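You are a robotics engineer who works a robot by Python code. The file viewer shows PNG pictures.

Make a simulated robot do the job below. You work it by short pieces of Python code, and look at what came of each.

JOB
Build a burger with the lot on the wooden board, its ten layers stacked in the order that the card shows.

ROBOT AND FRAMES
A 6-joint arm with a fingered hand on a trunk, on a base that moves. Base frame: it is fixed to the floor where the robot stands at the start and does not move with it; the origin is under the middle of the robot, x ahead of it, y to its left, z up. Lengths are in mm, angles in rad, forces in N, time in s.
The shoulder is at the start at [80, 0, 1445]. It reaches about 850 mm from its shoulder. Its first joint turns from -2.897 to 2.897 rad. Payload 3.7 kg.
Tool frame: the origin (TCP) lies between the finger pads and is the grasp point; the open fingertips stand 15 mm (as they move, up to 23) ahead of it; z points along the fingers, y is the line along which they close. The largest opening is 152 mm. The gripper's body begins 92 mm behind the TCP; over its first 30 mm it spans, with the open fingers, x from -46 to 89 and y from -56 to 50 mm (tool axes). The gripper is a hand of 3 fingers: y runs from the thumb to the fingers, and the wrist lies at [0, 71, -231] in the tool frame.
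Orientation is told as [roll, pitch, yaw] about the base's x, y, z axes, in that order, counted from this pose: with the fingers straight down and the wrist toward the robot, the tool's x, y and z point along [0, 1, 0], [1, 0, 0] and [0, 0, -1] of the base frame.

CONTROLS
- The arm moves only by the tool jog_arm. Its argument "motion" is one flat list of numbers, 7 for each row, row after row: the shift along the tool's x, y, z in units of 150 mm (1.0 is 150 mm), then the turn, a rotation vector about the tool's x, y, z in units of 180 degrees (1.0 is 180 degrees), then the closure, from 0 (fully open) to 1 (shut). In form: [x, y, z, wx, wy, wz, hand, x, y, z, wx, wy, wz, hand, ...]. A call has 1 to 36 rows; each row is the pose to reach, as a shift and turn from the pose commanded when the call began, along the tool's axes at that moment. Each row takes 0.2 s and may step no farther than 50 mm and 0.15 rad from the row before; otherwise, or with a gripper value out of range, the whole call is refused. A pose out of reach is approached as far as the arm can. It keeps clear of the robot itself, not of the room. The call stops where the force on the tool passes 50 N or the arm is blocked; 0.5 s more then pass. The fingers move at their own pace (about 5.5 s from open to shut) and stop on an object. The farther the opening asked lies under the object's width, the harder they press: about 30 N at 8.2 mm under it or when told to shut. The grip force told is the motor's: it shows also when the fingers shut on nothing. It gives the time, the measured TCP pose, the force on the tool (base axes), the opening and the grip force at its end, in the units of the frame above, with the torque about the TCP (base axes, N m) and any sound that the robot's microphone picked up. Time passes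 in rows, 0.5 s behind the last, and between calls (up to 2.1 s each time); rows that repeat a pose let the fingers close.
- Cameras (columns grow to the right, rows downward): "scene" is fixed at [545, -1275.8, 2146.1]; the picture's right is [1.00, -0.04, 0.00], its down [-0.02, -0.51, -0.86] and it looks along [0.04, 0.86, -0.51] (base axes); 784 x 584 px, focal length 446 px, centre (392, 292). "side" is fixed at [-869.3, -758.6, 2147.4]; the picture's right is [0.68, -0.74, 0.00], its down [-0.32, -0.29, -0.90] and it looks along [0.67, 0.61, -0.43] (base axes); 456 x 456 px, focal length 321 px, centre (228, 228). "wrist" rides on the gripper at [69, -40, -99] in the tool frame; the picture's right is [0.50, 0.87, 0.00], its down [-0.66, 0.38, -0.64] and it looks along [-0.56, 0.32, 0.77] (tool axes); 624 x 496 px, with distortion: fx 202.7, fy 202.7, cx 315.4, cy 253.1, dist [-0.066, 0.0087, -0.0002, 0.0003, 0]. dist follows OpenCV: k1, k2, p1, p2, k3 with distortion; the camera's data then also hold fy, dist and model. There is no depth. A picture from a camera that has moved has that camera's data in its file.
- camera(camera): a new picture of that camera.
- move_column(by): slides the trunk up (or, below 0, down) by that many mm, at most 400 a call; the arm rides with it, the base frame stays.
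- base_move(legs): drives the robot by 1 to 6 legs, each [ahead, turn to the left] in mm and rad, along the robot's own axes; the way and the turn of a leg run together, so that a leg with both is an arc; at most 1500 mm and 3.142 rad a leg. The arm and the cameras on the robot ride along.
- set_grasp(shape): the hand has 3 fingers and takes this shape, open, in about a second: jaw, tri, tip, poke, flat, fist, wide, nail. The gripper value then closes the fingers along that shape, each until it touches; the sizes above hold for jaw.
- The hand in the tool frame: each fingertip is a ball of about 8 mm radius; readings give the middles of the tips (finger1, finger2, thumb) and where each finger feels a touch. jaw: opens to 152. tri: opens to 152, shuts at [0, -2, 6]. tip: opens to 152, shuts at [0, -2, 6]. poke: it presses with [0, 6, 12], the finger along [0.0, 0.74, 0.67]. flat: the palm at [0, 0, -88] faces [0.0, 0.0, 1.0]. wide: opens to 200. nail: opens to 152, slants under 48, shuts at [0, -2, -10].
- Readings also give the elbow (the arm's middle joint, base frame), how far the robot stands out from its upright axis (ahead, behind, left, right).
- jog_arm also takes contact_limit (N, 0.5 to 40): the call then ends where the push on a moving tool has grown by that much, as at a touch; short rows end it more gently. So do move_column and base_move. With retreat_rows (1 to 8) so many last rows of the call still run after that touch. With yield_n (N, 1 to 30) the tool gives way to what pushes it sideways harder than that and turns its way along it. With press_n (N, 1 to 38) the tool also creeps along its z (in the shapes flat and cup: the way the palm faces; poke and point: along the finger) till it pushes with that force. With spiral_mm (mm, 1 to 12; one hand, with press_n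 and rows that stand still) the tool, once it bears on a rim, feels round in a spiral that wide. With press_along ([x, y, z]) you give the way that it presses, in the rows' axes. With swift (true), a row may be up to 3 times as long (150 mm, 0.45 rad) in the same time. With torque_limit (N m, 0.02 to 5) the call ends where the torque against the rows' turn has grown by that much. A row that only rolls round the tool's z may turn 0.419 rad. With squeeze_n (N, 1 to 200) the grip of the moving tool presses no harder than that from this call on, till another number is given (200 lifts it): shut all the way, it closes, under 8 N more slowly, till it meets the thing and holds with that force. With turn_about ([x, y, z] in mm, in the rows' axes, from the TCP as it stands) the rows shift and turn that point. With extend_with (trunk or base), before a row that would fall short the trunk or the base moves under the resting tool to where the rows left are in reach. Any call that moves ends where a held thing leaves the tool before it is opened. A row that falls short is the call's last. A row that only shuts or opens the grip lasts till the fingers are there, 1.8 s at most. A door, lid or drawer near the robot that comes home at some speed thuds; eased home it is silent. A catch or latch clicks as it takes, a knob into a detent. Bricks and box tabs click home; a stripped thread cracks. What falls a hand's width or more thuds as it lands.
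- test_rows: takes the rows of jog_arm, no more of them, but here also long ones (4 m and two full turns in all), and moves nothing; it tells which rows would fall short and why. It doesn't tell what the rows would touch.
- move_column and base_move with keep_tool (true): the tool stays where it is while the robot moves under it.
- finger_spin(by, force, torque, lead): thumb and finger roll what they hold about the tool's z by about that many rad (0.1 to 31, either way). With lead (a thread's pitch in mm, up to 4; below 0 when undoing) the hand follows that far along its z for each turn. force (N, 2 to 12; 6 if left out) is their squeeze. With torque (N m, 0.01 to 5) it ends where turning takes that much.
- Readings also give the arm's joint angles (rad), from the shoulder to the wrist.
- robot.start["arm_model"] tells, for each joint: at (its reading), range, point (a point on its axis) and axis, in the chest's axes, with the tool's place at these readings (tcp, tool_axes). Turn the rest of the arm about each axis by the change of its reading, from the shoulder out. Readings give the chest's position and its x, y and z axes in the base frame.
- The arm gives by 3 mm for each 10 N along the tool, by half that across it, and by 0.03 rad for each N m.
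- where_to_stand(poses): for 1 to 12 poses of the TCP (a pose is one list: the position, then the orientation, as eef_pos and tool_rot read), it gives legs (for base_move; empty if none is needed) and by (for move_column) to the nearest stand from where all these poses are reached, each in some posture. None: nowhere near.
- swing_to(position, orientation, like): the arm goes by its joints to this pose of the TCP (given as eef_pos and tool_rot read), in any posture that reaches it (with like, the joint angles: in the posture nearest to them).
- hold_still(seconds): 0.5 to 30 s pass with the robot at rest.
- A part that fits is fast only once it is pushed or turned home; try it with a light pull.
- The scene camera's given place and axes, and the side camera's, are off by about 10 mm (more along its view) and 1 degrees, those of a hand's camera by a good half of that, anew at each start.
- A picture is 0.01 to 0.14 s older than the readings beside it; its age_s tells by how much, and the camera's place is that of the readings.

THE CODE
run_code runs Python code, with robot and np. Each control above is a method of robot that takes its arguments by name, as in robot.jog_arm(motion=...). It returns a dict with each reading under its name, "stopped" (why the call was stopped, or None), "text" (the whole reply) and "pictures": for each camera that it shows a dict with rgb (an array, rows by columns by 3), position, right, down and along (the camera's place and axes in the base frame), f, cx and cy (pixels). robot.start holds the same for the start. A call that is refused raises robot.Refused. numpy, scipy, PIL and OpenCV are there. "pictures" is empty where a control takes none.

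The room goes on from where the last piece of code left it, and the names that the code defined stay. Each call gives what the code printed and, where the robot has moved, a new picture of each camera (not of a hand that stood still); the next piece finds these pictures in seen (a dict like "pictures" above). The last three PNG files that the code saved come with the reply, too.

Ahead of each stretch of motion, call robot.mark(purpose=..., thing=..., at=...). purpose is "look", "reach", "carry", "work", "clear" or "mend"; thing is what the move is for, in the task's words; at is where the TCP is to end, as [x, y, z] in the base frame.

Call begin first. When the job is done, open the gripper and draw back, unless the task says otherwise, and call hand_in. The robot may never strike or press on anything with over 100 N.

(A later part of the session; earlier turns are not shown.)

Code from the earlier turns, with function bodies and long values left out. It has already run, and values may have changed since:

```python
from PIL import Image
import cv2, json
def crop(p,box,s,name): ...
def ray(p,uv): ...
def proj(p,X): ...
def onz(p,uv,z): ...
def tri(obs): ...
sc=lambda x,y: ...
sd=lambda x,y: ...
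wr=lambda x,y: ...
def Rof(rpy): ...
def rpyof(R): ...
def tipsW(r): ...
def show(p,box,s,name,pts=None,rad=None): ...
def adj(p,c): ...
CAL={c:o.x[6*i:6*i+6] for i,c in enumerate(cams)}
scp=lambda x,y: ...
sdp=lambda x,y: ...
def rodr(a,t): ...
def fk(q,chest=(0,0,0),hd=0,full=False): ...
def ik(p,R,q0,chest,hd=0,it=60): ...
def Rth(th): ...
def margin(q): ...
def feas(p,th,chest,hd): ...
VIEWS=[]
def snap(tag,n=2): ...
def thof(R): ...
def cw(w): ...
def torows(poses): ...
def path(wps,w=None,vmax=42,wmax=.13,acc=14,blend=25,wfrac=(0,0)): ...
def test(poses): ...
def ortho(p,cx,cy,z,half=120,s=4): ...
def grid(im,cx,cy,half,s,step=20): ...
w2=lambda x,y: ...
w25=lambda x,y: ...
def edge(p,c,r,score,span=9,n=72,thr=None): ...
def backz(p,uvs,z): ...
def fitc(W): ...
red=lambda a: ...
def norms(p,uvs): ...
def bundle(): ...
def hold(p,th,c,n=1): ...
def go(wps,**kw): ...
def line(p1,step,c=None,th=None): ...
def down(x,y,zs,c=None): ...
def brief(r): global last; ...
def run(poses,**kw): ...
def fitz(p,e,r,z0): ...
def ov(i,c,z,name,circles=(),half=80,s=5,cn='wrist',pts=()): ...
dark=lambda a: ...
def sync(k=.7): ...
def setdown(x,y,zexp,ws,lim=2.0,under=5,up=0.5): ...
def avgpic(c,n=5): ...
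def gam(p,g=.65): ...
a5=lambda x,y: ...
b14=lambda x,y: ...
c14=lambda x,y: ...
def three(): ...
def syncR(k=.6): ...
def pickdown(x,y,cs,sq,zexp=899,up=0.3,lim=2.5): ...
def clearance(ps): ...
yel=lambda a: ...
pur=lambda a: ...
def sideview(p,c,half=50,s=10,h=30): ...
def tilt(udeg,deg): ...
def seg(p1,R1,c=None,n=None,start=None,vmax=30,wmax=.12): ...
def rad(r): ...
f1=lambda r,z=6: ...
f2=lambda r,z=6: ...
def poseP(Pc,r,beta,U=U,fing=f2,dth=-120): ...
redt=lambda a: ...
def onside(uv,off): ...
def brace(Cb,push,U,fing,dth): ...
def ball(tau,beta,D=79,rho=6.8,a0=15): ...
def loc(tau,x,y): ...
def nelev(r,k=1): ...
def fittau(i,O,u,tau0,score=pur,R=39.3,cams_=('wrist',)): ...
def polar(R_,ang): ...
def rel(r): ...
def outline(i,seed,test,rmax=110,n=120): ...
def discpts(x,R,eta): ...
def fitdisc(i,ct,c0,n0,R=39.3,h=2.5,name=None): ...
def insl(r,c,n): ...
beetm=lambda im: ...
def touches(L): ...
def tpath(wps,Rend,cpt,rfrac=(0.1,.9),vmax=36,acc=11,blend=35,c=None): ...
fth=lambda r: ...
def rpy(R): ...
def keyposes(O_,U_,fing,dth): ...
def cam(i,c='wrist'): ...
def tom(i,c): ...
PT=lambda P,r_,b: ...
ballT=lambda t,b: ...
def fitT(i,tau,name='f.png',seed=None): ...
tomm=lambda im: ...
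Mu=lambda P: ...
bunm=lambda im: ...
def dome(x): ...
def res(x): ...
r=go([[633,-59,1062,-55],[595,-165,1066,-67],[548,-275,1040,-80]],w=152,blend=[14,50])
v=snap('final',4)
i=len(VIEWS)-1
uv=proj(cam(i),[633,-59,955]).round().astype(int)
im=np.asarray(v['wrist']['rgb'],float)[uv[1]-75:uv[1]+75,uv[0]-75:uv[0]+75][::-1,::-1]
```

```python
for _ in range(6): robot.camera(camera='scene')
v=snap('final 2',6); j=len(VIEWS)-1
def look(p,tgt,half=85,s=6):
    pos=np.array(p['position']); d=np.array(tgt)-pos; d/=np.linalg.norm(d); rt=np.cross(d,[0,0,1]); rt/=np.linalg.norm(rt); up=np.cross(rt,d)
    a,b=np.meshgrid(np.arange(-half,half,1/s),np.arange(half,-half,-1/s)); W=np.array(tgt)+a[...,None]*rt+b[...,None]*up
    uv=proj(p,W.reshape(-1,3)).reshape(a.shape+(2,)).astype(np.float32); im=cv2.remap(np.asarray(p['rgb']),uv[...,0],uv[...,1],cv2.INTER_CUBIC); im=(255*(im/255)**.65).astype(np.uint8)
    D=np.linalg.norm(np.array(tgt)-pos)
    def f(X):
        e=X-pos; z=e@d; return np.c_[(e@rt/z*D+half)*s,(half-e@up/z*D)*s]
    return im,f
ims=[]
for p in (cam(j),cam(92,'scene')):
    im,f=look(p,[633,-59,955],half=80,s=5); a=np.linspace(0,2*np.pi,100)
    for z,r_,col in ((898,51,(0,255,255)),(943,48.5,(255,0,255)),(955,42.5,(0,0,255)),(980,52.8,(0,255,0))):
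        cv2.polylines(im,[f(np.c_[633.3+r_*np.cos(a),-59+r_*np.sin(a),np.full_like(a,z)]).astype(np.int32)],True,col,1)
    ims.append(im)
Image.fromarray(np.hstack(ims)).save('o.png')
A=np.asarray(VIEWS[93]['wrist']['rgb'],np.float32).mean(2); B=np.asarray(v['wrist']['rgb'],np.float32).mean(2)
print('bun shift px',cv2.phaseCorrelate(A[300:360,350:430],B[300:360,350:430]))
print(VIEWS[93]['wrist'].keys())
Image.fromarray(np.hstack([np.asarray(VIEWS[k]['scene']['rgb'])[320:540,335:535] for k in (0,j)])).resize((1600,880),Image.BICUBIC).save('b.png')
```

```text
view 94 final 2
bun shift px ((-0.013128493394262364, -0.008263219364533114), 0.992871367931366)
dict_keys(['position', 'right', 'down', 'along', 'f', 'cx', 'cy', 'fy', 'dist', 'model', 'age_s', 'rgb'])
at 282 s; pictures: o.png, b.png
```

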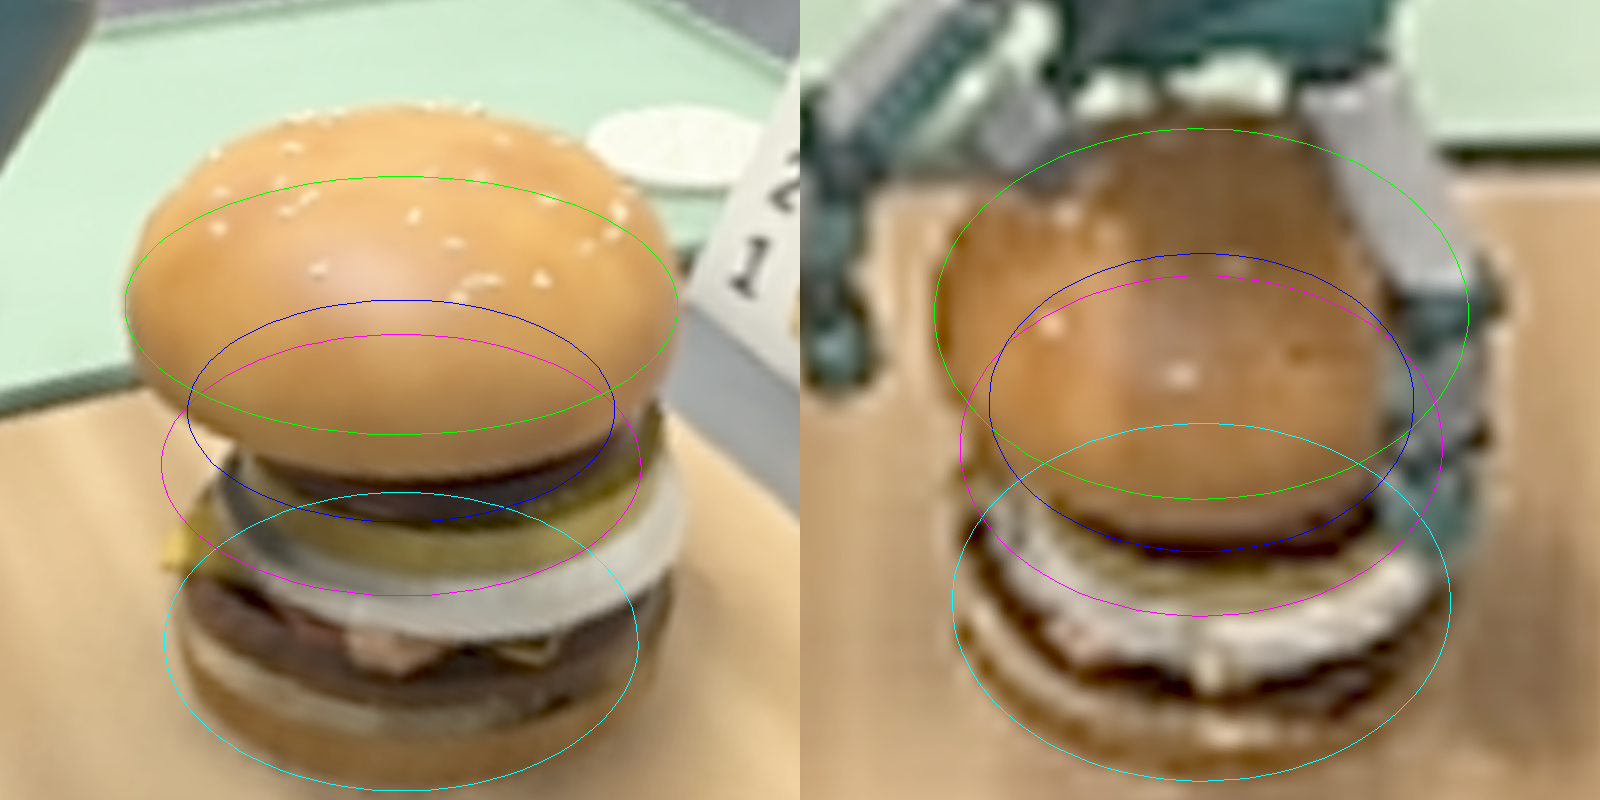

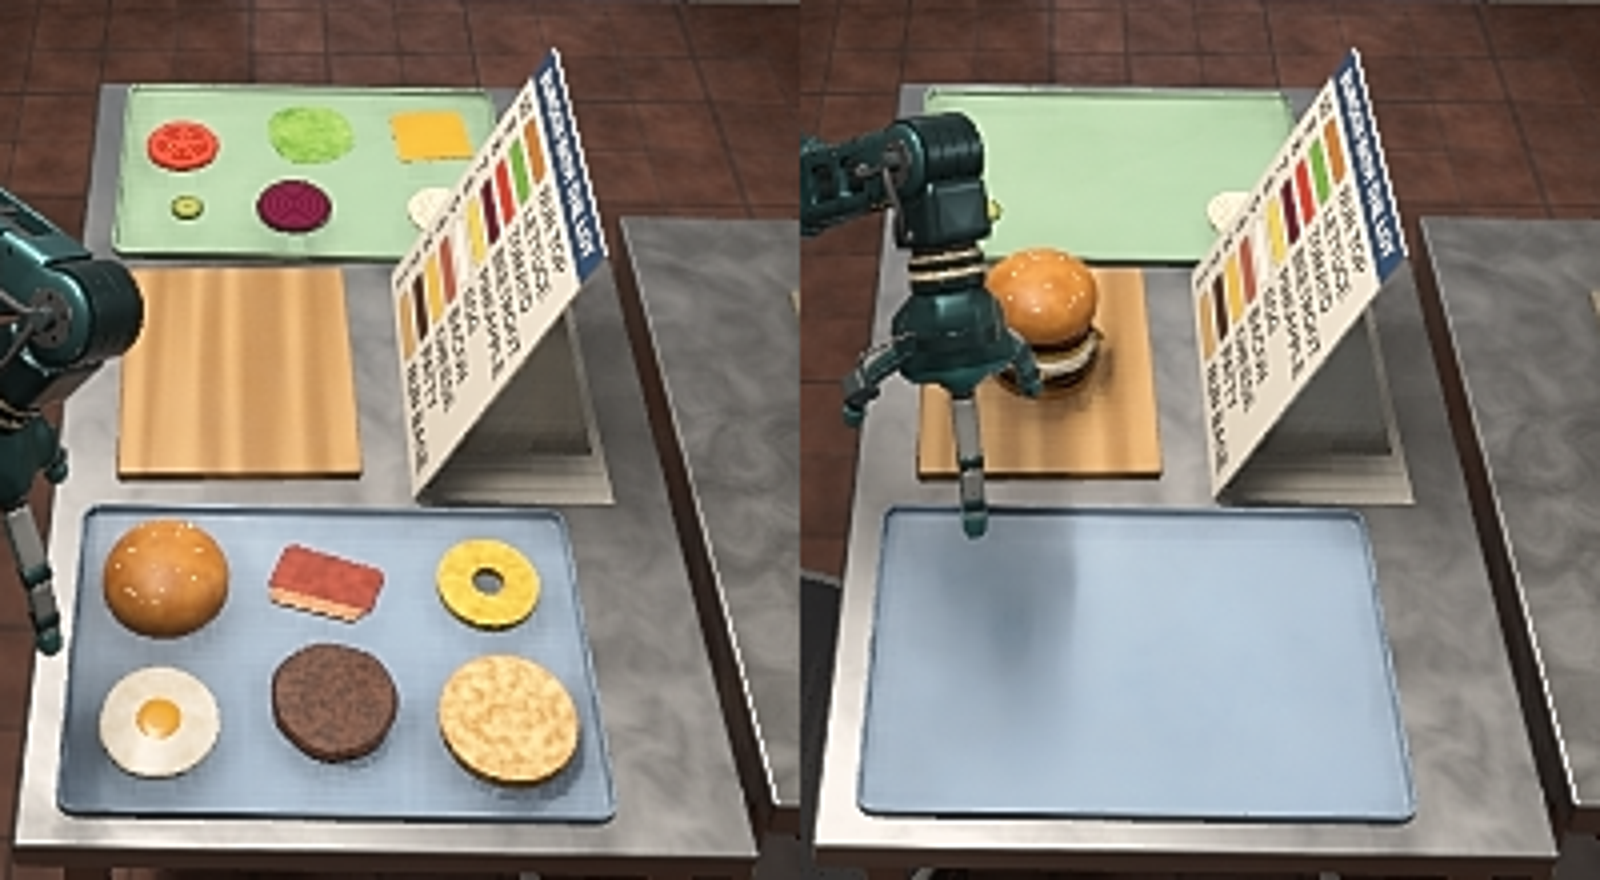

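```python
r=brief(robot.hold_still(seconds=4))
v=snap('final 3',6); k=len(VIEWS)-1
a,_=look(cam(j),[633,-59,955],half=80,s=5); pk=dict(cam(j)); pk['rgb']=v['wrist']['rgb']; b,_=look(pk,[633,-59,955],half=80,s=5)
A=a.astype(np.float32).mean(2); B=b.astype(np.float32).mean(2)
for nm,sl in (('top',np.s_[110:440,130:680]),('egg',np.s_[490:650,220:690]),('base',np.s_[680:800,170:640])):
    M=np.eye(2,3,dtype=np.float32); _,M=cv2.findTransformECC(A[sl].copy(),B[sl].copy(),M,cv2.MOTION_TRANSLATION); print(nm,(M[:,2]/5).round(2),'mm')
sd=[robot.camera(camera='side')['pictures']['side'] for _ in range(6)]; q=dict(sd[-1]); q['rgb']=np.mean([np.asarray(s_['rgb'],float) for s_ in sd],0).astype(np.uint8)
c_,_=look(adj(q,CAL['side']),[633,-59,955],half=100,s=4)
Image.fromarray(np.hstack([b,c_])).save('o.png')
```

```text
{'stopped': None, 't': 285.9, 'eef_pos': [548.5, -276.4, 1040.3], 'tool_rot': [0.007, 0.004, 1.749], 'ft_force': [-0.2, 0.3, 0.5], 'mean force': [-0.09, -0.06, -0.09], 'torque': [-0.01, -0.01, 0.03], 'width': 151.7, 'grip_force': 0.1, 'fingertips': [[72.6, 42.2, 6.3], [-72.4, 42.2, 4.7], [-0.9, -84.0, 6.8]], 'joint angles': [0.564, -0.091, 0.0, 2.34, -0.396, -1.648, -2.669], 'chest position': [293.0, -28.3, 1476.6]}
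view 95 final 3
top [-0.81 -1.46] mm
egg [-0.81 -1.25] mm
base [-0.57 -1.25] mm
at 286 s; pictures: scene, wrist, side, o.png
```

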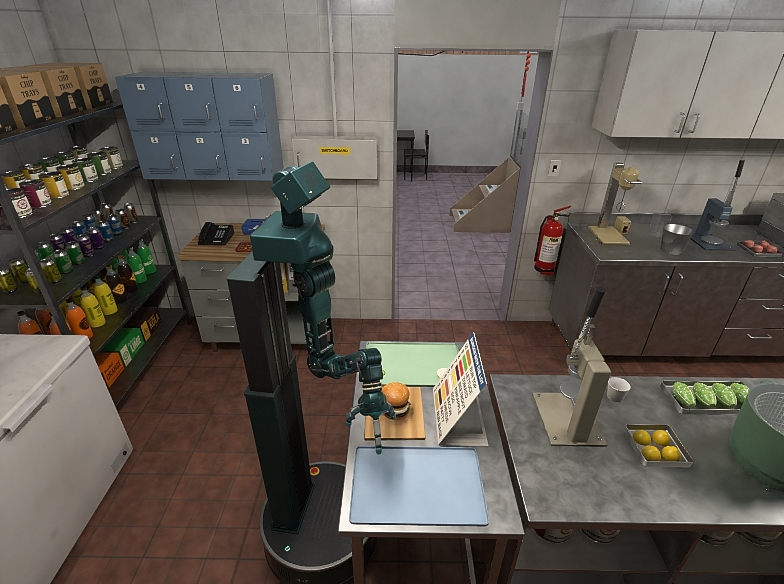

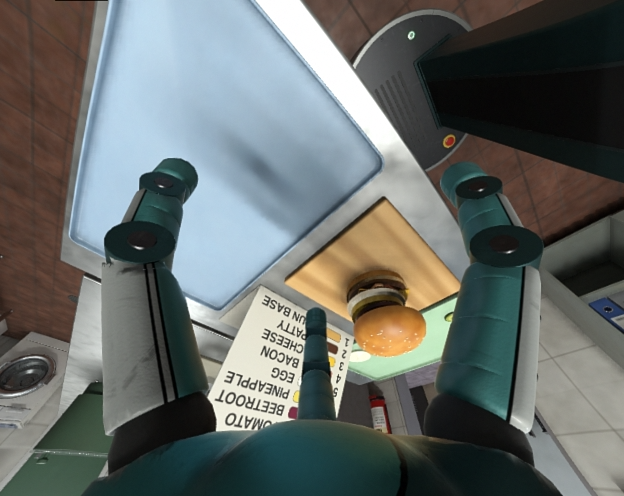

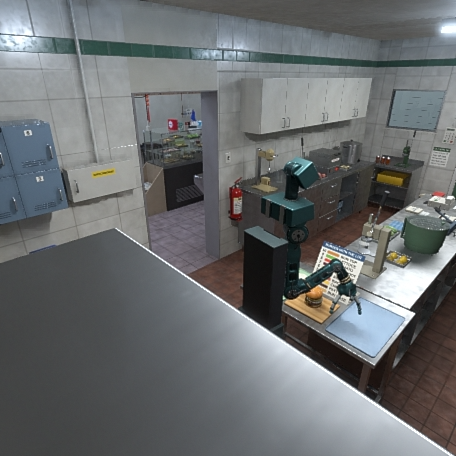

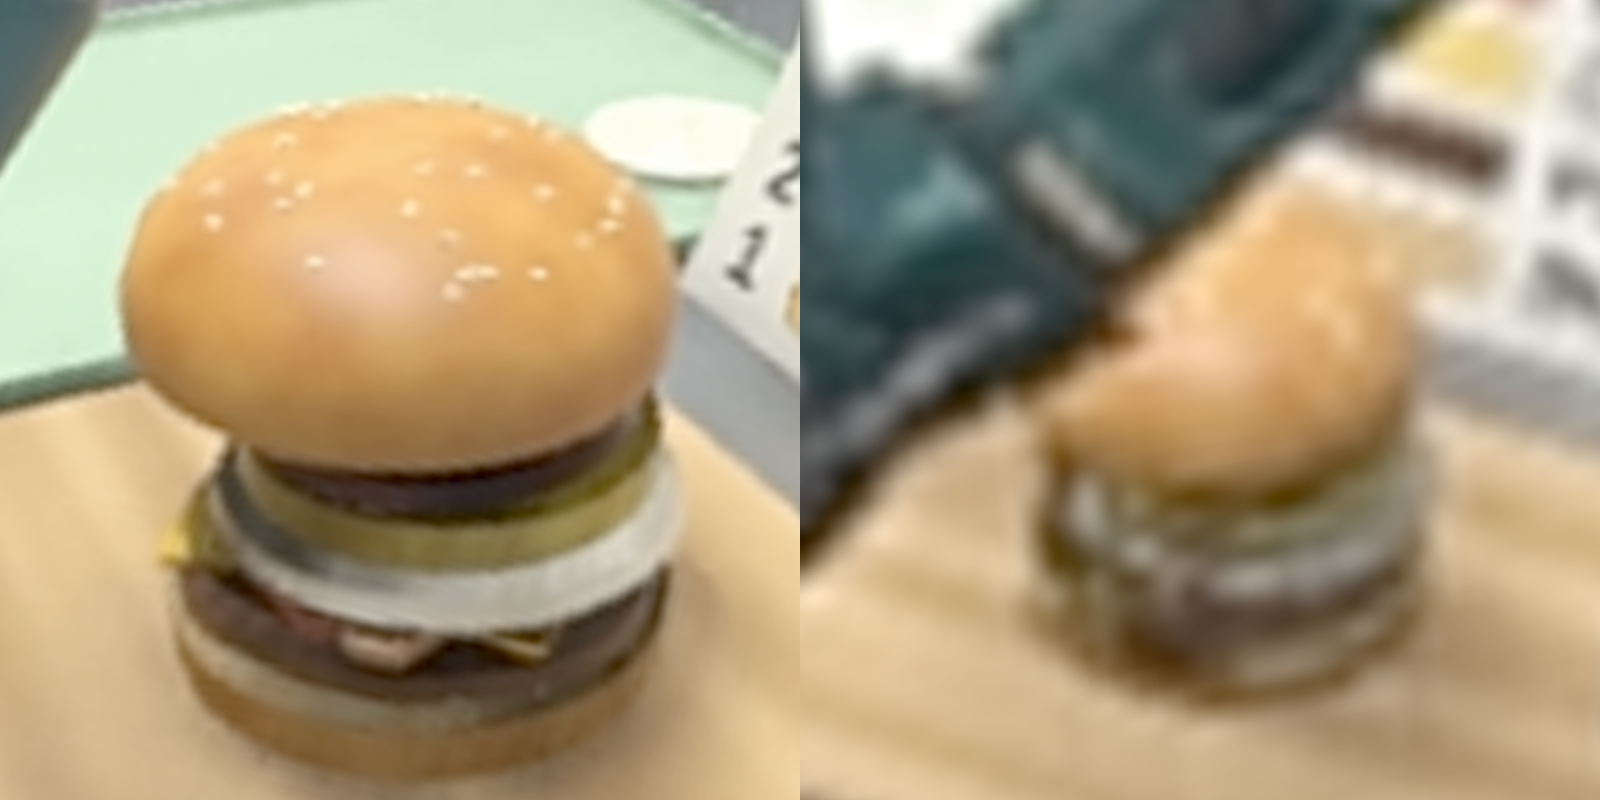

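Request:
hand_in()

```text
Handed in.
```

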